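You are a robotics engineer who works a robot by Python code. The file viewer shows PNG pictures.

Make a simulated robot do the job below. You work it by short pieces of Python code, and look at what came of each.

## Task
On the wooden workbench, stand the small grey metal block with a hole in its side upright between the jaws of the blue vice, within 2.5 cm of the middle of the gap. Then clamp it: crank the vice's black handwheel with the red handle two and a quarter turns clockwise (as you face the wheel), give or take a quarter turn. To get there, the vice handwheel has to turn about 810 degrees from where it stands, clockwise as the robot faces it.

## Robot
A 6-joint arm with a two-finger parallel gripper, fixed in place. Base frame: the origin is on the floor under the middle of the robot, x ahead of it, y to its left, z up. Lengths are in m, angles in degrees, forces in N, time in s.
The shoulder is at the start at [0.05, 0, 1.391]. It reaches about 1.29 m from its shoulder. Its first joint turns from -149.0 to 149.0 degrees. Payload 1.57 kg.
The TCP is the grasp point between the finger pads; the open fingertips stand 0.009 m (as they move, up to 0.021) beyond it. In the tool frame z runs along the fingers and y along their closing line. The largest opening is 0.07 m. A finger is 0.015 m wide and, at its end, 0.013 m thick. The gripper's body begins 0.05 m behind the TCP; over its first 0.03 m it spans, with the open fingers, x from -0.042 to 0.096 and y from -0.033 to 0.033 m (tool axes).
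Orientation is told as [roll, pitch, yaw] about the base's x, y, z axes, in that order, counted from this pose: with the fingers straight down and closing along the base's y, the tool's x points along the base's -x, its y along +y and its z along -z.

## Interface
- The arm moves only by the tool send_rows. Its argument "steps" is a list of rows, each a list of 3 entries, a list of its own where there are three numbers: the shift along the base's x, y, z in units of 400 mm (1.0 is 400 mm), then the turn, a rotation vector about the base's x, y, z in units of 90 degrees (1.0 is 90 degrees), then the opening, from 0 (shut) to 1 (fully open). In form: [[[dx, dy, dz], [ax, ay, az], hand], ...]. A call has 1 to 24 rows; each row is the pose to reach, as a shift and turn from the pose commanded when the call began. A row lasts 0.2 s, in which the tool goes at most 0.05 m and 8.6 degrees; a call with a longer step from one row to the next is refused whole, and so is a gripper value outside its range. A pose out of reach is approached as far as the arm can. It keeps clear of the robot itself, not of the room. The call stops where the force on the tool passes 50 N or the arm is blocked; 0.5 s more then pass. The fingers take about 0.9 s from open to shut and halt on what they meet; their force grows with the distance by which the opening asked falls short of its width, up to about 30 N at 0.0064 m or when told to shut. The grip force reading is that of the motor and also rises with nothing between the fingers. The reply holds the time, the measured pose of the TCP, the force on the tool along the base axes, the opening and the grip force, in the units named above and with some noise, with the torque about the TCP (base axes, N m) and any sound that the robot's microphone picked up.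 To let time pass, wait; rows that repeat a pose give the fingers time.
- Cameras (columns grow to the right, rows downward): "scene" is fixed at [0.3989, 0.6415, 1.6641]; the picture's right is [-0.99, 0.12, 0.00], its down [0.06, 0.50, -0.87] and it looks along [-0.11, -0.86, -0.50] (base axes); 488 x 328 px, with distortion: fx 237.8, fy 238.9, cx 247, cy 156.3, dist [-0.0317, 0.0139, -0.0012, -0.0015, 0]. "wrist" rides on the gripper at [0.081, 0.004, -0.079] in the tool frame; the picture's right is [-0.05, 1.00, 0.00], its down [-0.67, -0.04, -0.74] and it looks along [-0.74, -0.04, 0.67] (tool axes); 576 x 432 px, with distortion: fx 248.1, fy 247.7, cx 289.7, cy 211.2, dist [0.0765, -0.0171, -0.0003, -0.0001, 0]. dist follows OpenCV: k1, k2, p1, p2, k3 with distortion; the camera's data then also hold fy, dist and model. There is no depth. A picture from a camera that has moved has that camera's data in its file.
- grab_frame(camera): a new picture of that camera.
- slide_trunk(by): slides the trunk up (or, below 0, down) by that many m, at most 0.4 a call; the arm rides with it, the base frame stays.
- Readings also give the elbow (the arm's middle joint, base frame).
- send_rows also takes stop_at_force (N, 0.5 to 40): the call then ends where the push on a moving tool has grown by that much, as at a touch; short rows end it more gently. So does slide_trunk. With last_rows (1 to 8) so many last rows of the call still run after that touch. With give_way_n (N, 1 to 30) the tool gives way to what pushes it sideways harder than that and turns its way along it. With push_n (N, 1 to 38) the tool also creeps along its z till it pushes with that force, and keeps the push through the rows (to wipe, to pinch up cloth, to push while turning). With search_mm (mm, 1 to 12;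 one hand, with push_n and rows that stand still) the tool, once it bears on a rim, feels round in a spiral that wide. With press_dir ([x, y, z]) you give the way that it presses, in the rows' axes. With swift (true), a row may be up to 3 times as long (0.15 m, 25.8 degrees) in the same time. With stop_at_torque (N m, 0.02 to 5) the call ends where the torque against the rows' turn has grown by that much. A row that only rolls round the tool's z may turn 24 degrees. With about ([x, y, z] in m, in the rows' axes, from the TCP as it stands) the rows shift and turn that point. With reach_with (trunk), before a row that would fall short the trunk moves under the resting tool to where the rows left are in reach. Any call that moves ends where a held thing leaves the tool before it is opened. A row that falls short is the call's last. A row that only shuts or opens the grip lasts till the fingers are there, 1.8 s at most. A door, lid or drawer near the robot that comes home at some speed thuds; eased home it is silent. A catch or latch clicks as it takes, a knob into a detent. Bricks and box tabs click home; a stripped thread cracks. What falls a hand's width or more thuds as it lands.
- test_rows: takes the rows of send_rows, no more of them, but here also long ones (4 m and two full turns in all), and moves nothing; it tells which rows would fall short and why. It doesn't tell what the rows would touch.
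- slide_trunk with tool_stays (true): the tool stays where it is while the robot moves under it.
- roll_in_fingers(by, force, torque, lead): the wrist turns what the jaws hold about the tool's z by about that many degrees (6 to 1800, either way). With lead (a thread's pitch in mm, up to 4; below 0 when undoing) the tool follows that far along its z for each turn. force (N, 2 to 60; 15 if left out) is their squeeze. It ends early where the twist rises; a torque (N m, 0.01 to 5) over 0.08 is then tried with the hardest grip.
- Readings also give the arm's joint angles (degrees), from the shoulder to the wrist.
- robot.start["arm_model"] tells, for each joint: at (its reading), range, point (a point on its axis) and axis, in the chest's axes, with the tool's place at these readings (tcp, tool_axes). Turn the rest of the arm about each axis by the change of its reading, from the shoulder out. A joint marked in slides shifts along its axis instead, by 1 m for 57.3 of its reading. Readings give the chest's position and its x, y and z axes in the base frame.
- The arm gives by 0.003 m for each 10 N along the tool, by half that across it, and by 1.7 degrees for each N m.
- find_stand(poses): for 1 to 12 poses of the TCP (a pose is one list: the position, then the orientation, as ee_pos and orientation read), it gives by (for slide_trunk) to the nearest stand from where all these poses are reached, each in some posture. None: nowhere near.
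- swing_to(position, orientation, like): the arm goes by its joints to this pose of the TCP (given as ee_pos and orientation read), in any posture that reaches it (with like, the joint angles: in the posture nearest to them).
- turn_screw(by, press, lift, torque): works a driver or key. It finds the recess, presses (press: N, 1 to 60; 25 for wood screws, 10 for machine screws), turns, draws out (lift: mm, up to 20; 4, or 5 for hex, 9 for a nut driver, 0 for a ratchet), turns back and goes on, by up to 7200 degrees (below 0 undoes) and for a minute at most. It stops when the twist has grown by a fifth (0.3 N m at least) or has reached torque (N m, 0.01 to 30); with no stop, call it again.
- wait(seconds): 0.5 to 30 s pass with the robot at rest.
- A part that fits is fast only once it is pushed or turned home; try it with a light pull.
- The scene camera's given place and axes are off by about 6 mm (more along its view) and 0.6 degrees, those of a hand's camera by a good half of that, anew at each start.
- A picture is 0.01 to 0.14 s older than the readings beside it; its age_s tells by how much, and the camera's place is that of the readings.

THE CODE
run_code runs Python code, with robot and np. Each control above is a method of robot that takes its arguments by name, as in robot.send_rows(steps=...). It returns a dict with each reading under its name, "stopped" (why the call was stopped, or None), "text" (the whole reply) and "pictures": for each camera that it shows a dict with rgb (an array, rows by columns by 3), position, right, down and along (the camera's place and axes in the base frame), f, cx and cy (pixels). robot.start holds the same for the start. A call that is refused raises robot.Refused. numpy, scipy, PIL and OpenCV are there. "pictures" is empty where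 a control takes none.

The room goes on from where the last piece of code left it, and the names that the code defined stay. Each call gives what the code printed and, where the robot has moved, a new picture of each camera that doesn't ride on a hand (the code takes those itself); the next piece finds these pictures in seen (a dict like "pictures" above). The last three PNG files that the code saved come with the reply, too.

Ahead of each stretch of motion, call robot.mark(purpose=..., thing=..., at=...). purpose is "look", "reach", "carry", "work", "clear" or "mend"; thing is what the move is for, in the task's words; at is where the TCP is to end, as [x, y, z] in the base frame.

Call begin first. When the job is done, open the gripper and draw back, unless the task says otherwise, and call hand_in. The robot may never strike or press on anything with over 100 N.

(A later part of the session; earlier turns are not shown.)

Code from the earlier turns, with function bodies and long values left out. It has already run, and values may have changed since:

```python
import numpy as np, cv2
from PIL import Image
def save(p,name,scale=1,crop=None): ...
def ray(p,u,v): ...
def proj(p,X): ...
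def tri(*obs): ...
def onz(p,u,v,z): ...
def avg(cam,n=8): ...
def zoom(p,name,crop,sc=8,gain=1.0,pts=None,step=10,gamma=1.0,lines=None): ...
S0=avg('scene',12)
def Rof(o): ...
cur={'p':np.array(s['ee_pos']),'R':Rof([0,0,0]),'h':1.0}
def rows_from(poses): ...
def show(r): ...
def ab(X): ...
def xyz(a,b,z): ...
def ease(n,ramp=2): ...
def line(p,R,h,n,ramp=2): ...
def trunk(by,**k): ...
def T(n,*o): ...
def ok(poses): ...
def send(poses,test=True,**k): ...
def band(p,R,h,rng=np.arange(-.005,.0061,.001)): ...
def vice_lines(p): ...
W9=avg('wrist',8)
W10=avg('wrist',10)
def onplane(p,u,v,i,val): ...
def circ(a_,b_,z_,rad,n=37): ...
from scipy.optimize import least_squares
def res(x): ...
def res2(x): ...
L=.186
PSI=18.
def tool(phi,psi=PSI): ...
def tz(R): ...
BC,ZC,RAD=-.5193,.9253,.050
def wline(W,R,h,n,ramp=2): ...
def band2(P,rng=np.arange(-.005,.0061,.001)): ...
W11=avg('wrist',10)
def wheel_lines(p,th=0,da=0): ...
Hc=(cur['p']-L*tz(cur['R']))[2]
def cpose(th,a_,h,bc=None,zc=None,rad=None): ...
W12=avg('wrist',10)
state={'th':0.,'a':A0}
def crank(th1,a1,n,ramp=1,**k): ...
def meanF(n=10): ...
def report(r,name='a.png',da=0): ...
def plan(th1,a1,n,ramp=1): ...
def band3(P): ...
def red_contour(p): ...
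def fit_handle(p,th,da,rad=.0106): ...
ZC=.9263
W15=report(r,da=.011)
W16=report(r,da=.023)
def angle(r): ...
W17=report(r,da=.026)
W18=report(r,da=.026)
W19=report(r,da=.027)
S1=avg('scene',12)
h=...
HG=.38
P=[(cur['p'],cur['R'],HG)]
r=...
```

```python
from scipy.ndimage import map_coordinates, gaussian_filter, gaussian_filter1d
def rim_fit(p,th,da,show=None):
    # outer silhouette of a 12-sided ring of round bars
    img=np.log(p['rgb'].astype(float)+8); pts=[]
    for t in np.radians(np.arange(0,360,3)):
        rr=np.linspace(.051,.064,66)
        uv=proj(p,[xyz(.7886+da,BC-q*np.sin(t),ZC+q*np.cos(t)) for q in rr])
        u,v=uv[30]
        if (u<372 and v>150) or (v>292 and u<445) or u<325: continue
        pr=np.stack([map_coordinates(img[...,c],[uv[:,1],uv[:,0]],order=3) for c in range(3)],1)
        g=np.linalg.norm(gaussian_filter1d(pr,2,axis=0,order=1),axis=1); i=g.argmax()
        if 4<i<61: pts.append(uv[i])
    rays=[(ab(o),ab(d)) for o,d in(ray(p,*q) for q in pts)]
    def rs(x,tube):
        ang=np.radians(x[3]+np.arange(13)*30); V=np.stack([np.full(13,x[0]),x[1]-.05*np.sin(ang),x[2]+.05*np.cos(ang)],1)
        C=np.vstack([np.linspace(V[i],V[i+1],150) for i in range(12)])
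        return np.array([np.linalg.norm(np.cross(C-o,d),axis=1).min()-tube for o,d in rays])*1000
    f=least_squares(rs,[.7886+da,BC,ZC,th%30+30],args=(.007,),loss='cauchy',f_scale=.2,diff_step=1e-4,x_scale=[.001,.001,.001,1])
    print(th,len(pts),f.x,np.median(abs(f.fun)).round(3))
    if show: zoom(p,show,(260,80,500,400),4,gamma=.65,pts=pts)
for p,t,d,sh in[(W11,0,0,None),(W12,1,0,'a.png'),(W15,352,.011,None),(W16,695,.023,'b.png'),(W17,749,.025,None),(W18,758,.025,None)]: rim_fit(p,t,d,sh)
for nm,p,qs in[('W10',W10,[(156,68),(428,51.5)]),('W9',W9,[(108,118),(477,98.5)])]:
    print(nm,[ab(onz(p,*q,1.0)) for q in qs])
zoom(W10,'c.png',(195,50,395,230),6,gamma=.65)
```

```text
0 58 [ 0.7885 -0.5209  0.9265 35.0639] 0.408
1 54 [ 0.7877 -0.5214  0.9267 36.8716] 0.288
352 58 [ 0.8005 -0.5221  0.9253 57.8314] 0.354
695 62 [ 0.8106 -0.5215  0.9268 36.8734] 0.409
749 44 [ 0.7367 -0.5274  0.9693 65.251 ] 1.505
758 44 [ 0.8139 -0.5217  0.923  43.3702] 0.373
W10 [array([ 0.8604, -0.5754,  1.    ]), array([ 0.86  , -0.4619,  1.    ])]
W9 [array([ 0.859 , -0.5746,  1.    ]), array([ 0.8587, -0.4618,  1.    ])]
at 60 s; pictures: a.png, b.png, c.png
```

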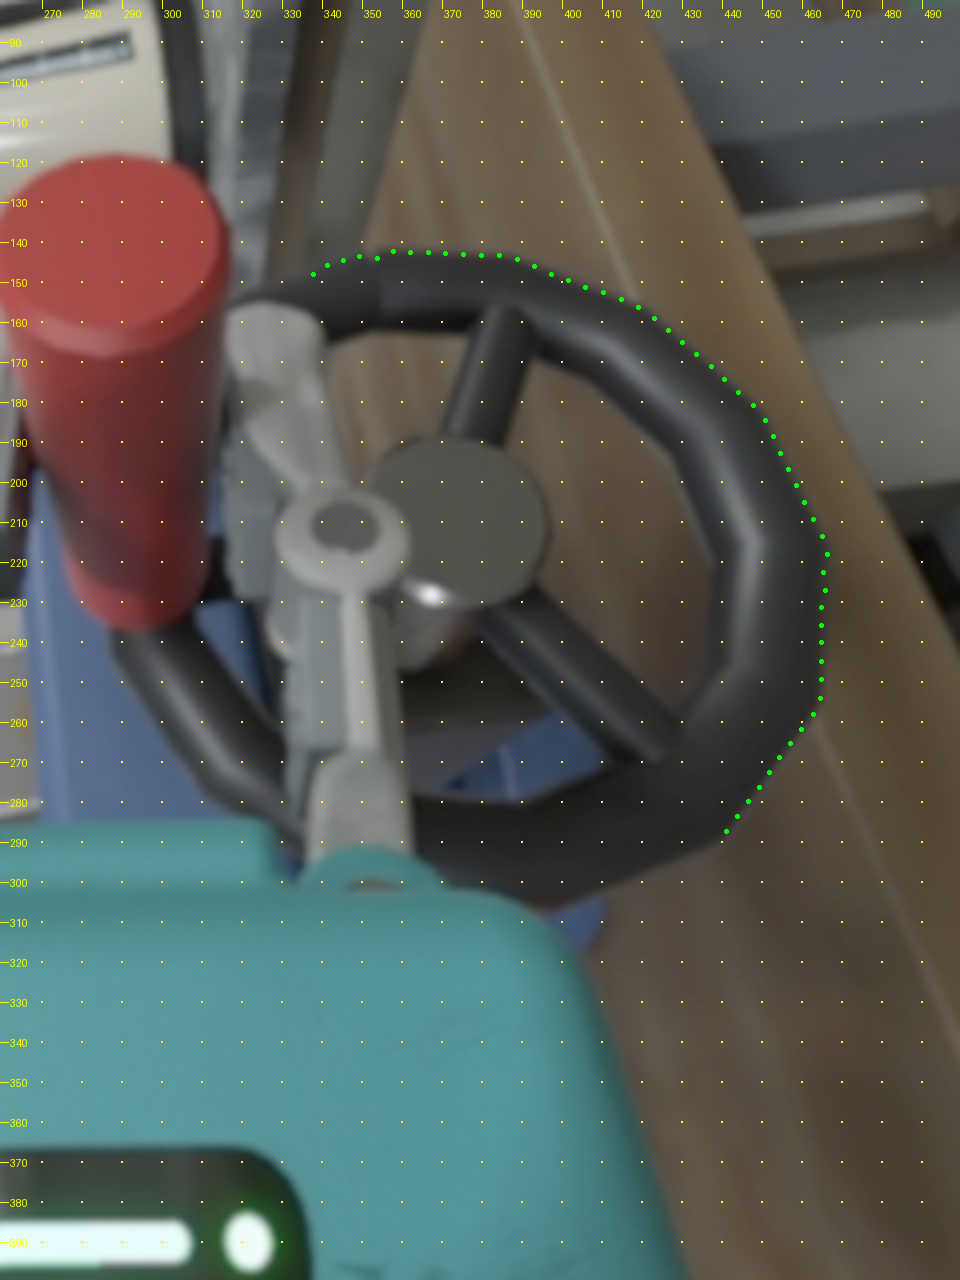

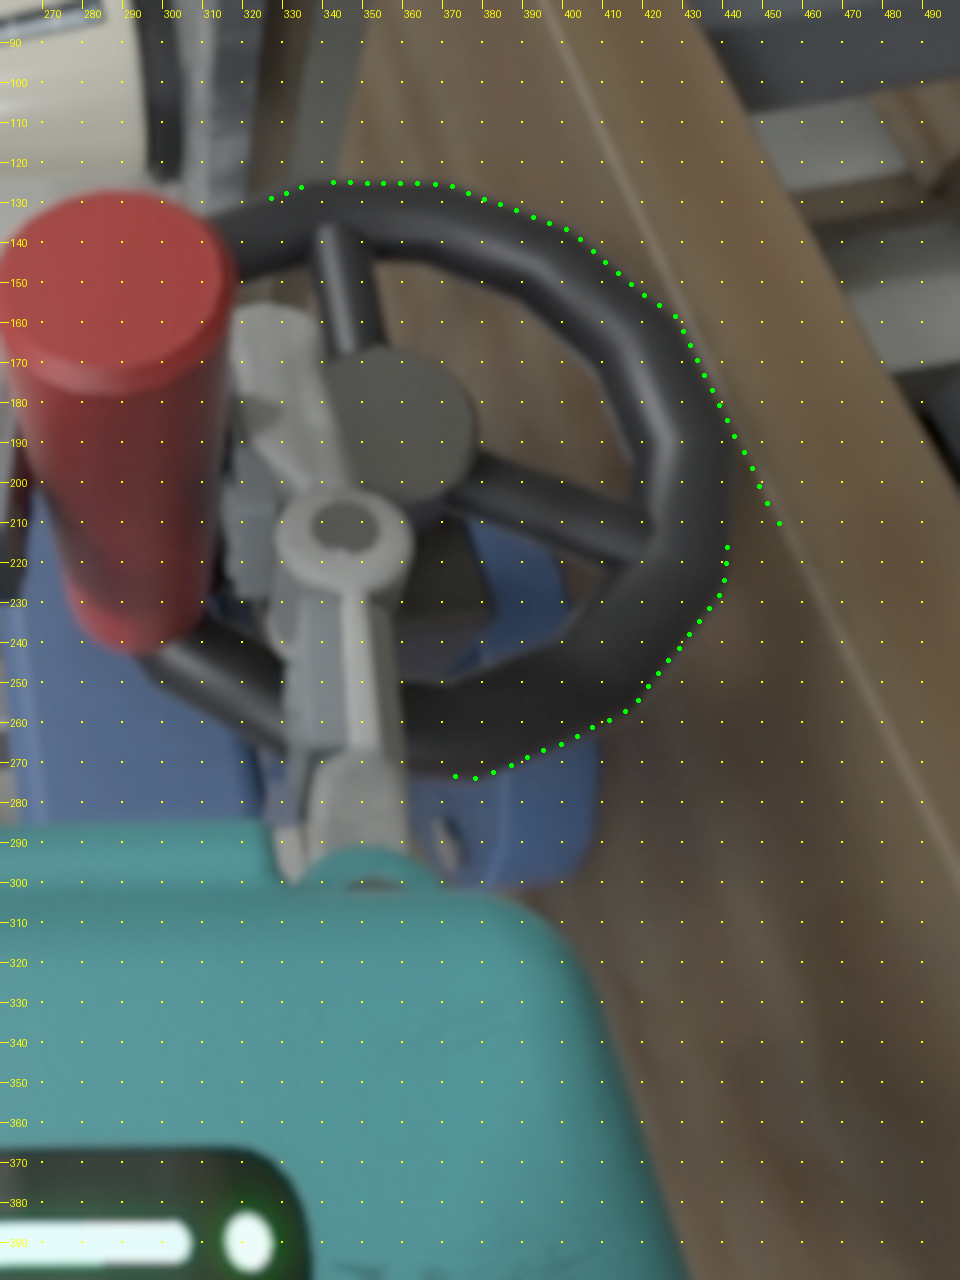

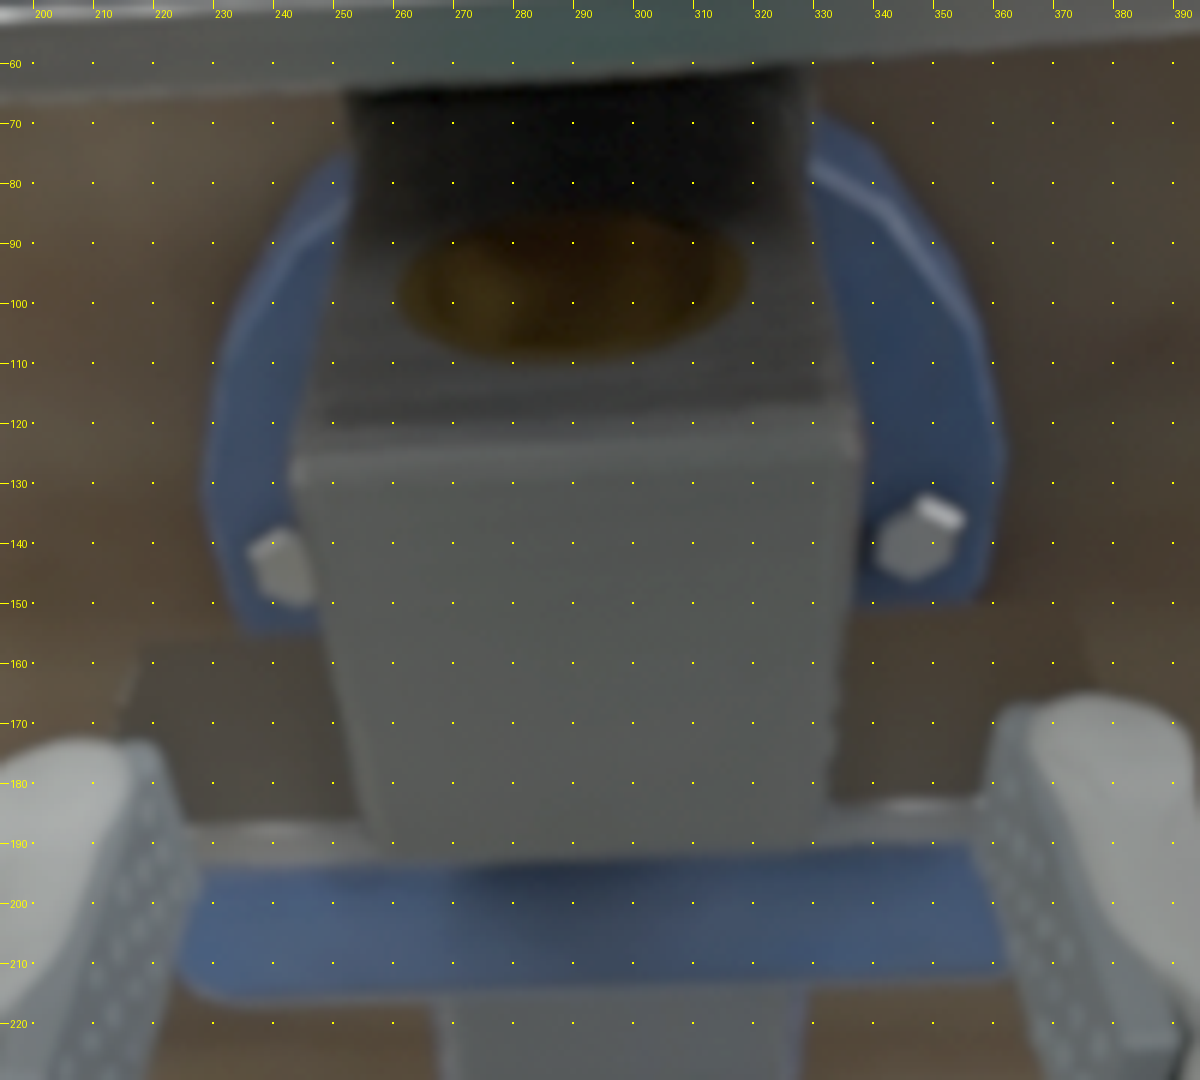

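```python
robot.mark(purpose='work',thing='vice handwheel with the red handle',at=[float(x) for x in cpose(850,.764,HG)[0]])
BC=-.5205
try: r=crank(876,.765,20,ramp=0,stop_at_force=18)
except RuntimeError as e:
    print(e); t,a_=angle(r); state.update(th=720+t,a=a_)
angle(r)
W21=report(r,da=.028)
```

```text
time: 64.5
ee_pos: [0.1593, -0.9205, 0.8842]
orientation: [-52.1, -11.1, -30.9]
wrist_force: [-3.0, -2.5, 1.5]
ft_torque: [0.0, -0.05, -0.01]
finger_gap: 0.0272
gripper_force: 2.3
joint angles: [77.9, 0.0, 9.2, 9.2, -36.9, -48.9, -27.3]
elbow: [0.1974, -0.688, 0.9983]
joints allow a turn about the tool's z of: [200.0, -140.0]
trunk travel left (down, up): [-0.491, 0.479]
chest position: [-0.0004, 0.0007, 0.9966]
chest axes: [[1.0, 0.0, 0.0004], [0.0, 1.0, 0.0001], [-0.0004, -0.0001, 1.0]]
angle 155.55515142227947 rad 0.04823188586179716 a 0.7644547015820613 resist 4.161195315949625 radial 0.2438309712052591
tcp [ 0.7635 -0.5382  0.8842] cmd [ 0.7641 -0.5386  0.8824] F [-0.3536 -3.8891  1.5   ] T [ 0.0354 -0.0354 -0.01  ]
at 64 s; pictures: scene, a.png
```

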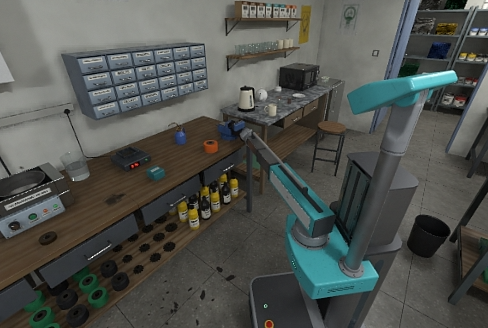

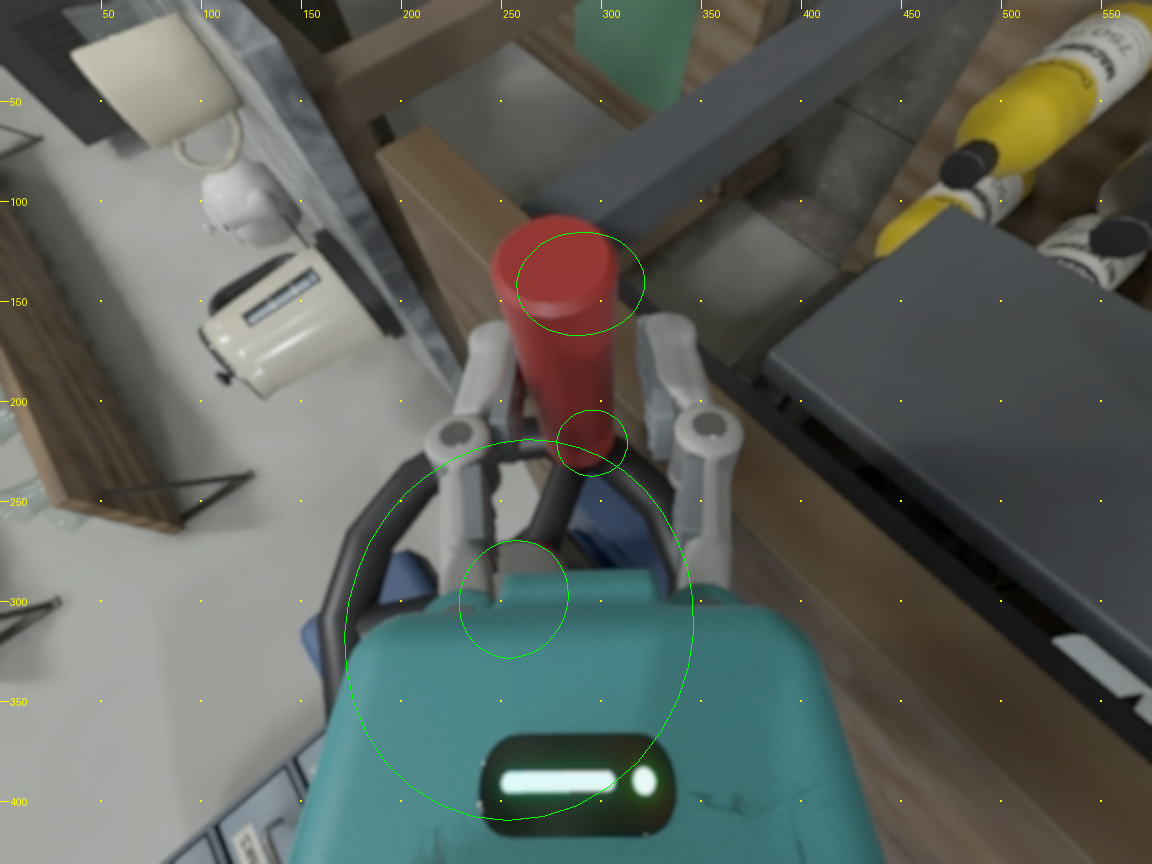

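```python
h=onplane(W21,278,130,0,.733); print(h,720+np.degrees(np.arctan2(BC-h[1],h[2]-ZC)),np.hypot(BC-h[1],h[2]-ZC))
def tpose(q,hh):
    R=tool(np.degrees(np.arcsin((Hc-q[2])/(L*np.cos(np.radians(PSI)))))); return xyz(*q),R,hh
q0=ab(cur['p']); back=-ab(tz(cur['R']))
q1=q0+.06*back
robot.mark(purpose='clear',thing='vice handwheel with the red handle',at=[float(x) for x in xyz(*q1)+[0,0,.22]])
r=send([(cur['p'],cur['R'],.65)]+[tpose(q0+.06*back*t,.65+.35*min(t,1)) for t in ease(4,1)])
W22=avg('wrist',8); zoom(W22,'a.png',(0,0,576,432),2,gamma=.7,step=50,lines=wheel_lines(W22,869,.029))
assert np.linalg.norm(r['wrist_force'])<2.5
r=trunk(.22)
W23=avg('wrist',12); zoom(W23,'b.png',(0,0,576,432),2,gamma=.7,step=50,lines=wheel_lines(W23,869,.029))
u,v=proj(W23,xyz(.905,-.52,1.0))[0].astype(int); zoom(W23,'c.png',(u-65,v-70,u+65,v+70),8,gamma=.65)
```

```text
[ 0.733  -0.5478  0.8803] 869.3217787821262 0.05352801313115521
time: 66.2
ee_pos: [0.1822, -0.8751, 0.9198]
orientation: [-66.1, -7.5, -28.5]
wrist_force: [0.2, 0.6, -0.1]
ft_torque: [0.03, 0.0, 0.01]
finger_gap: 0.0696
gripper_force: 0.0
joint angles: [74.2, 0.0, 7.7, 7.7, -56.1, -46.2, -16.7]
elbow: [0.225, -0.6276, 0.9962]
joints allow a turn about the tool's z of: [190.0, -150.0]
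trunk travel left (down, up): [-0.491, 0.479]
chest position: [-0.0002, -0.0002, 0.9956]
chest axes: [[1.0, 0.0, 0.0001], [0.0, 1.0, -0.0001], [-0.0001, 0.0001, 1.0]]
{'stopped': None, 'time': 69.1, 'ee_pos': [0.1808, -0.8763, 1.1413], 'orientation': [-65.7, -7.4, -28.5], 'wrist_force': [-0.4, 0.2, -0.2], 'ft_torque': [0.04, 0.02, -0.03], 'finger_gap': 0.0696, 'gripper_force': 0.0, 'joint angles': [74.3, 0.0, 7.7, 7.7, -55.8, -46.3, -16.9], 'chest position': [0.0007, 0.0, 1.2167]}
at 69 s; pictures: scene, a.png, b.png, c.png
```

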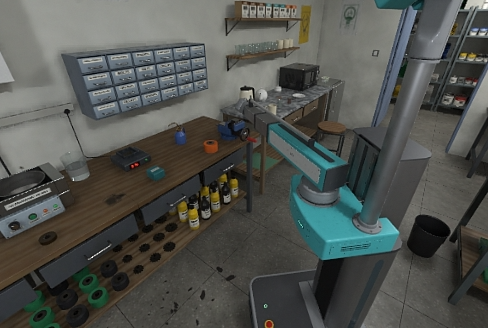

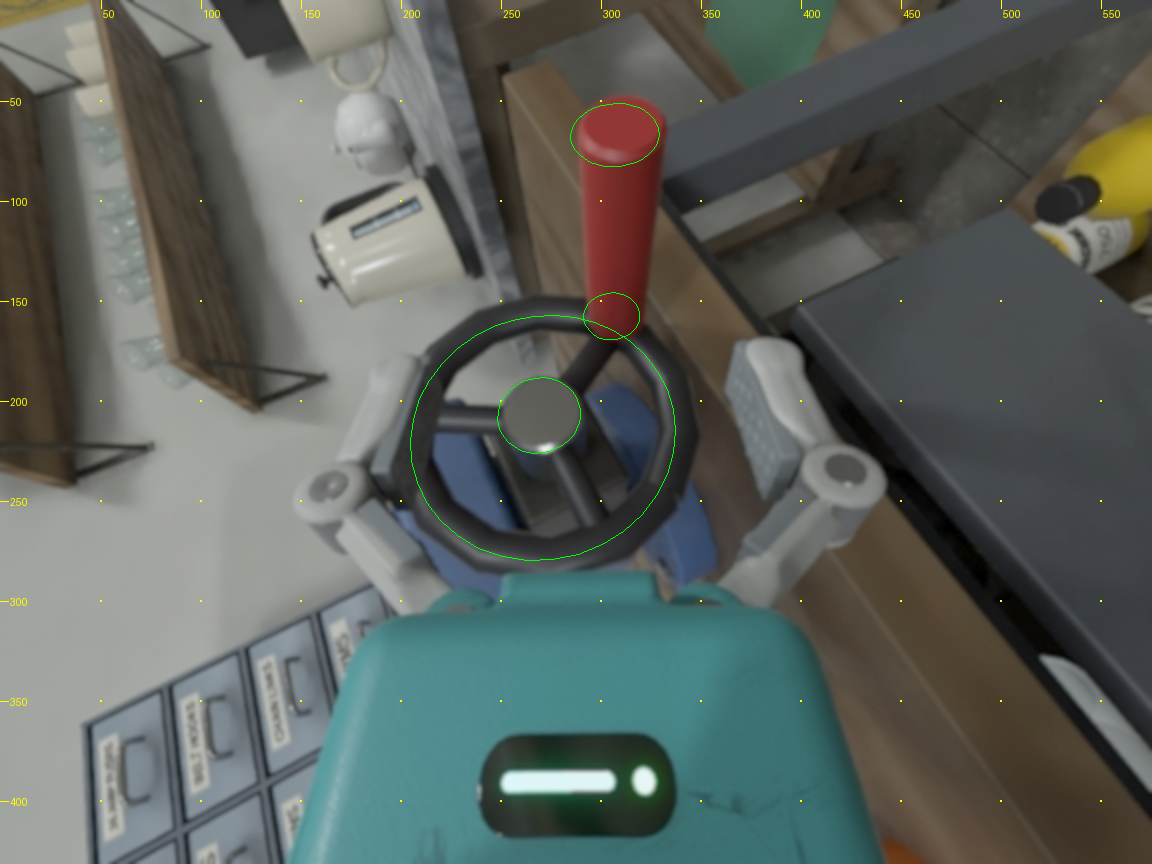

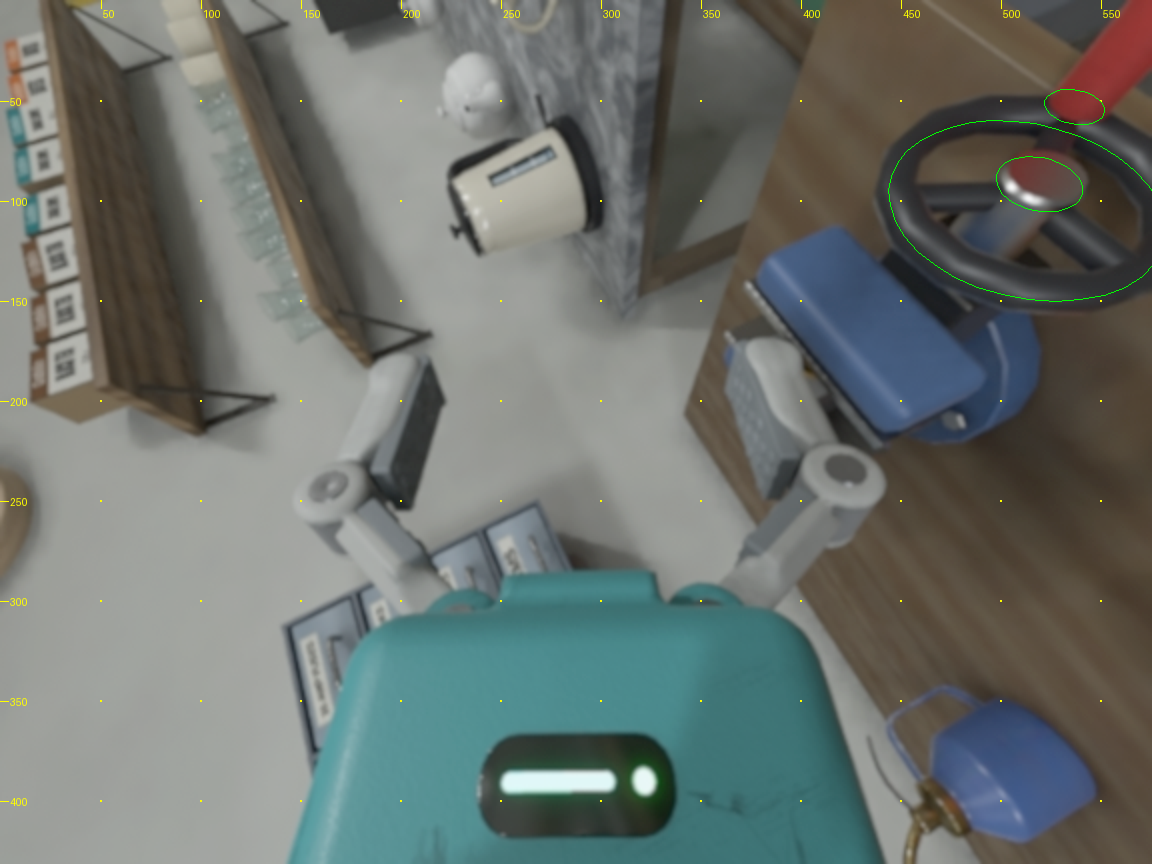

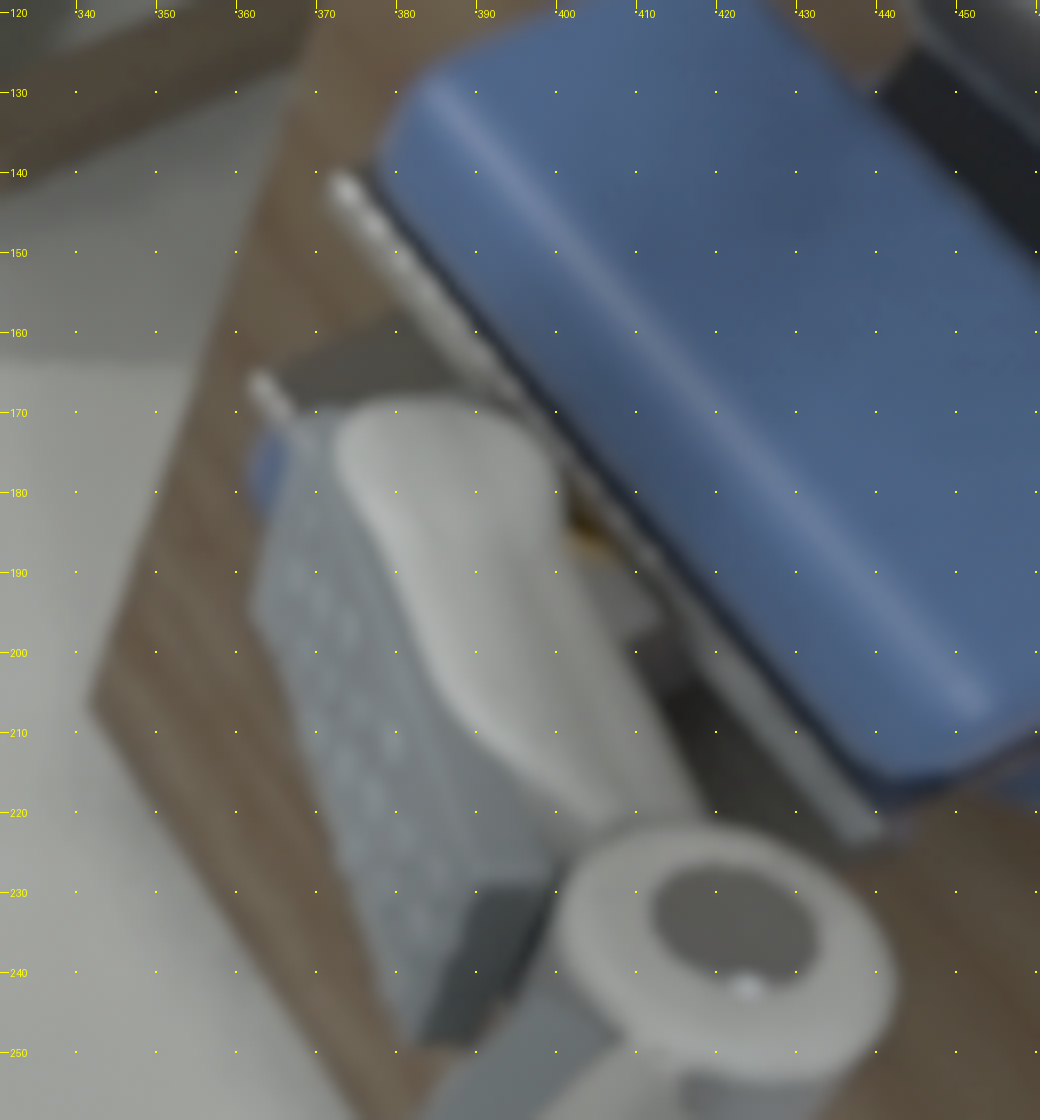

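```python
for z in(.998,1.0,1.002):
    print([ab(onz(W23,*q,z)) for q in[(371,143.5),(363,164.7),(437,224.5),(413,196)]])
box=[proj(W23,[xyz(.908+i*.022,-.5205+j*.022,z) for i,j in[(1,1),(1,-1),(-1,-1),(-1,1),(1,1)]]) for z in(1.0,1.012)]
zoom(W23,'c.png',(350,130,460,240),9,gamma=.65,lines=box)
S2=avg('scene',16); zoom(S2,'b.png',(208,105,268,150),20,gamma=.65,step=5)
Image.fromarray(np.vstack([S0['rgb'][90:250,0:280],S2['rgb'][90:250,0:280]])).resize((1120,1280),Image.LANCZOS).save('a.png')
```

```text
[array([ 0.8913, -0.5804,  0.998 ]), array([ 0.9344, -0.5799,  0.998 ]), array([ 0.8914, -0.4646,  0.998 ]), array([ 0.8919, -0.5014,  0.998 ])]
[array([ 0.8882, -0.5787,  1.    ]), array([ 0.9308, -0.5782,  1.    ]), array([ 0.8883, -0.4644,  1.    ]), array([ 0.8889, -0.5007,  1.    ])]
[array([ 0.8852, -0.577 ,  1.002 ]), array([ 0.9272, -0.5766,  1.002 ]), array([ 0.8853, -0.4641,  1.002 ]), array([ 0.8859, -0.4999,  1.002 ])]
at 69 s; pictures: c.png, b.png, a.png
```

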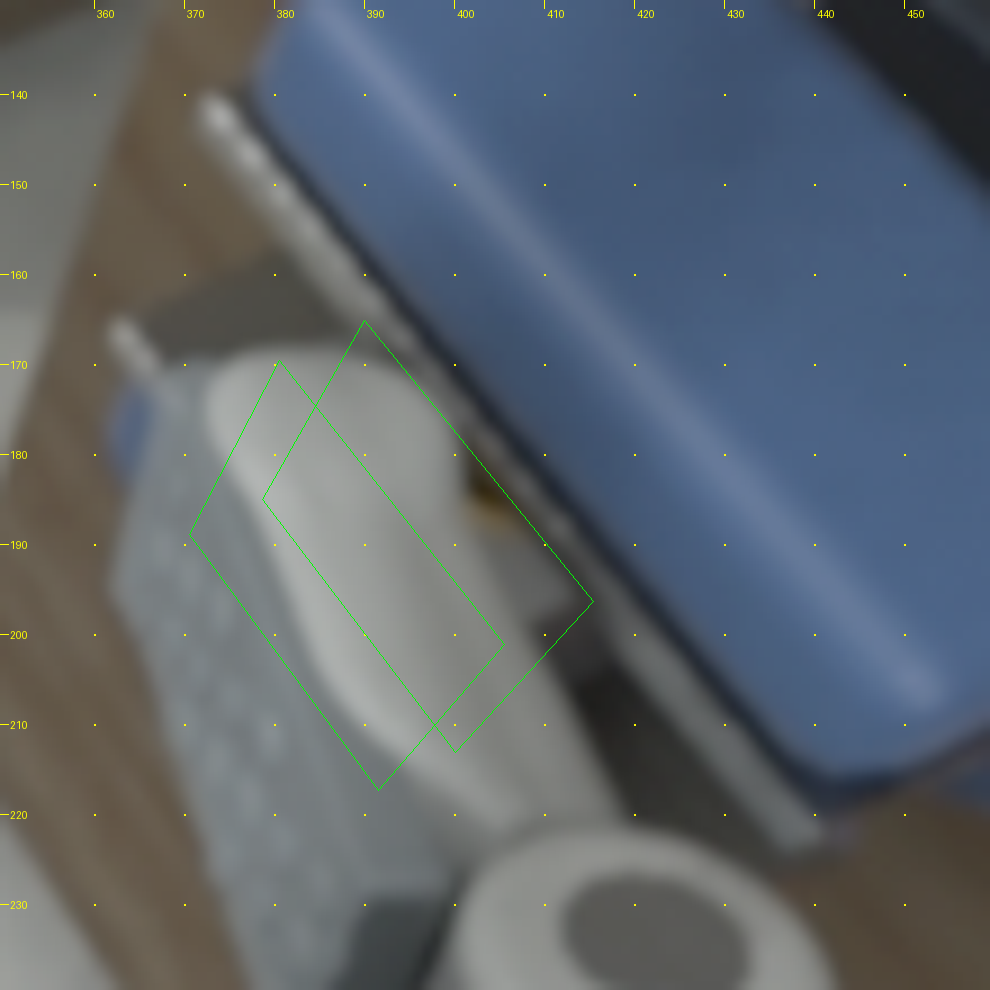

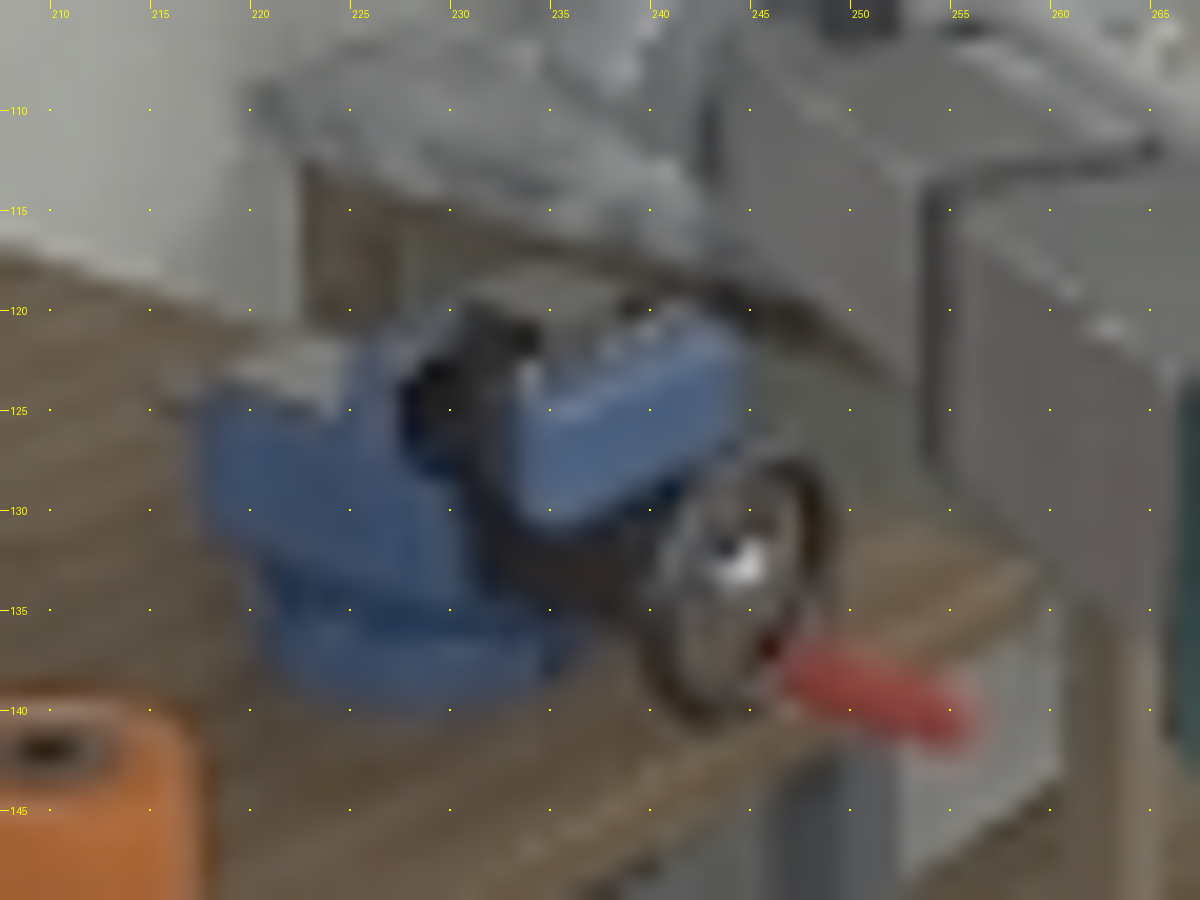

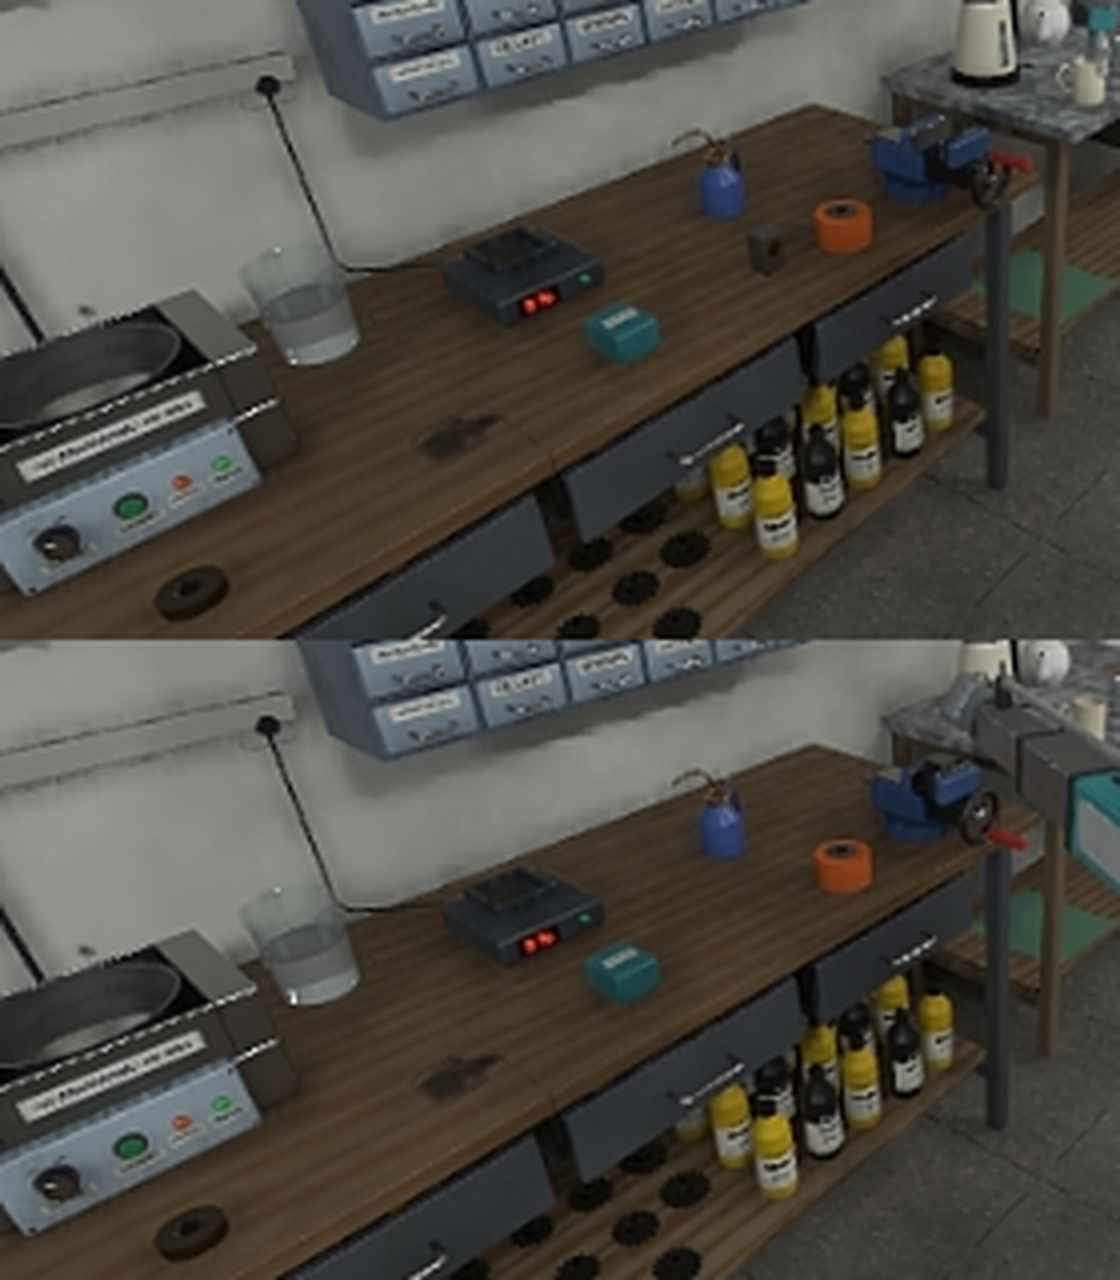

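Request:
hand_in()

```text
Handed in.
```

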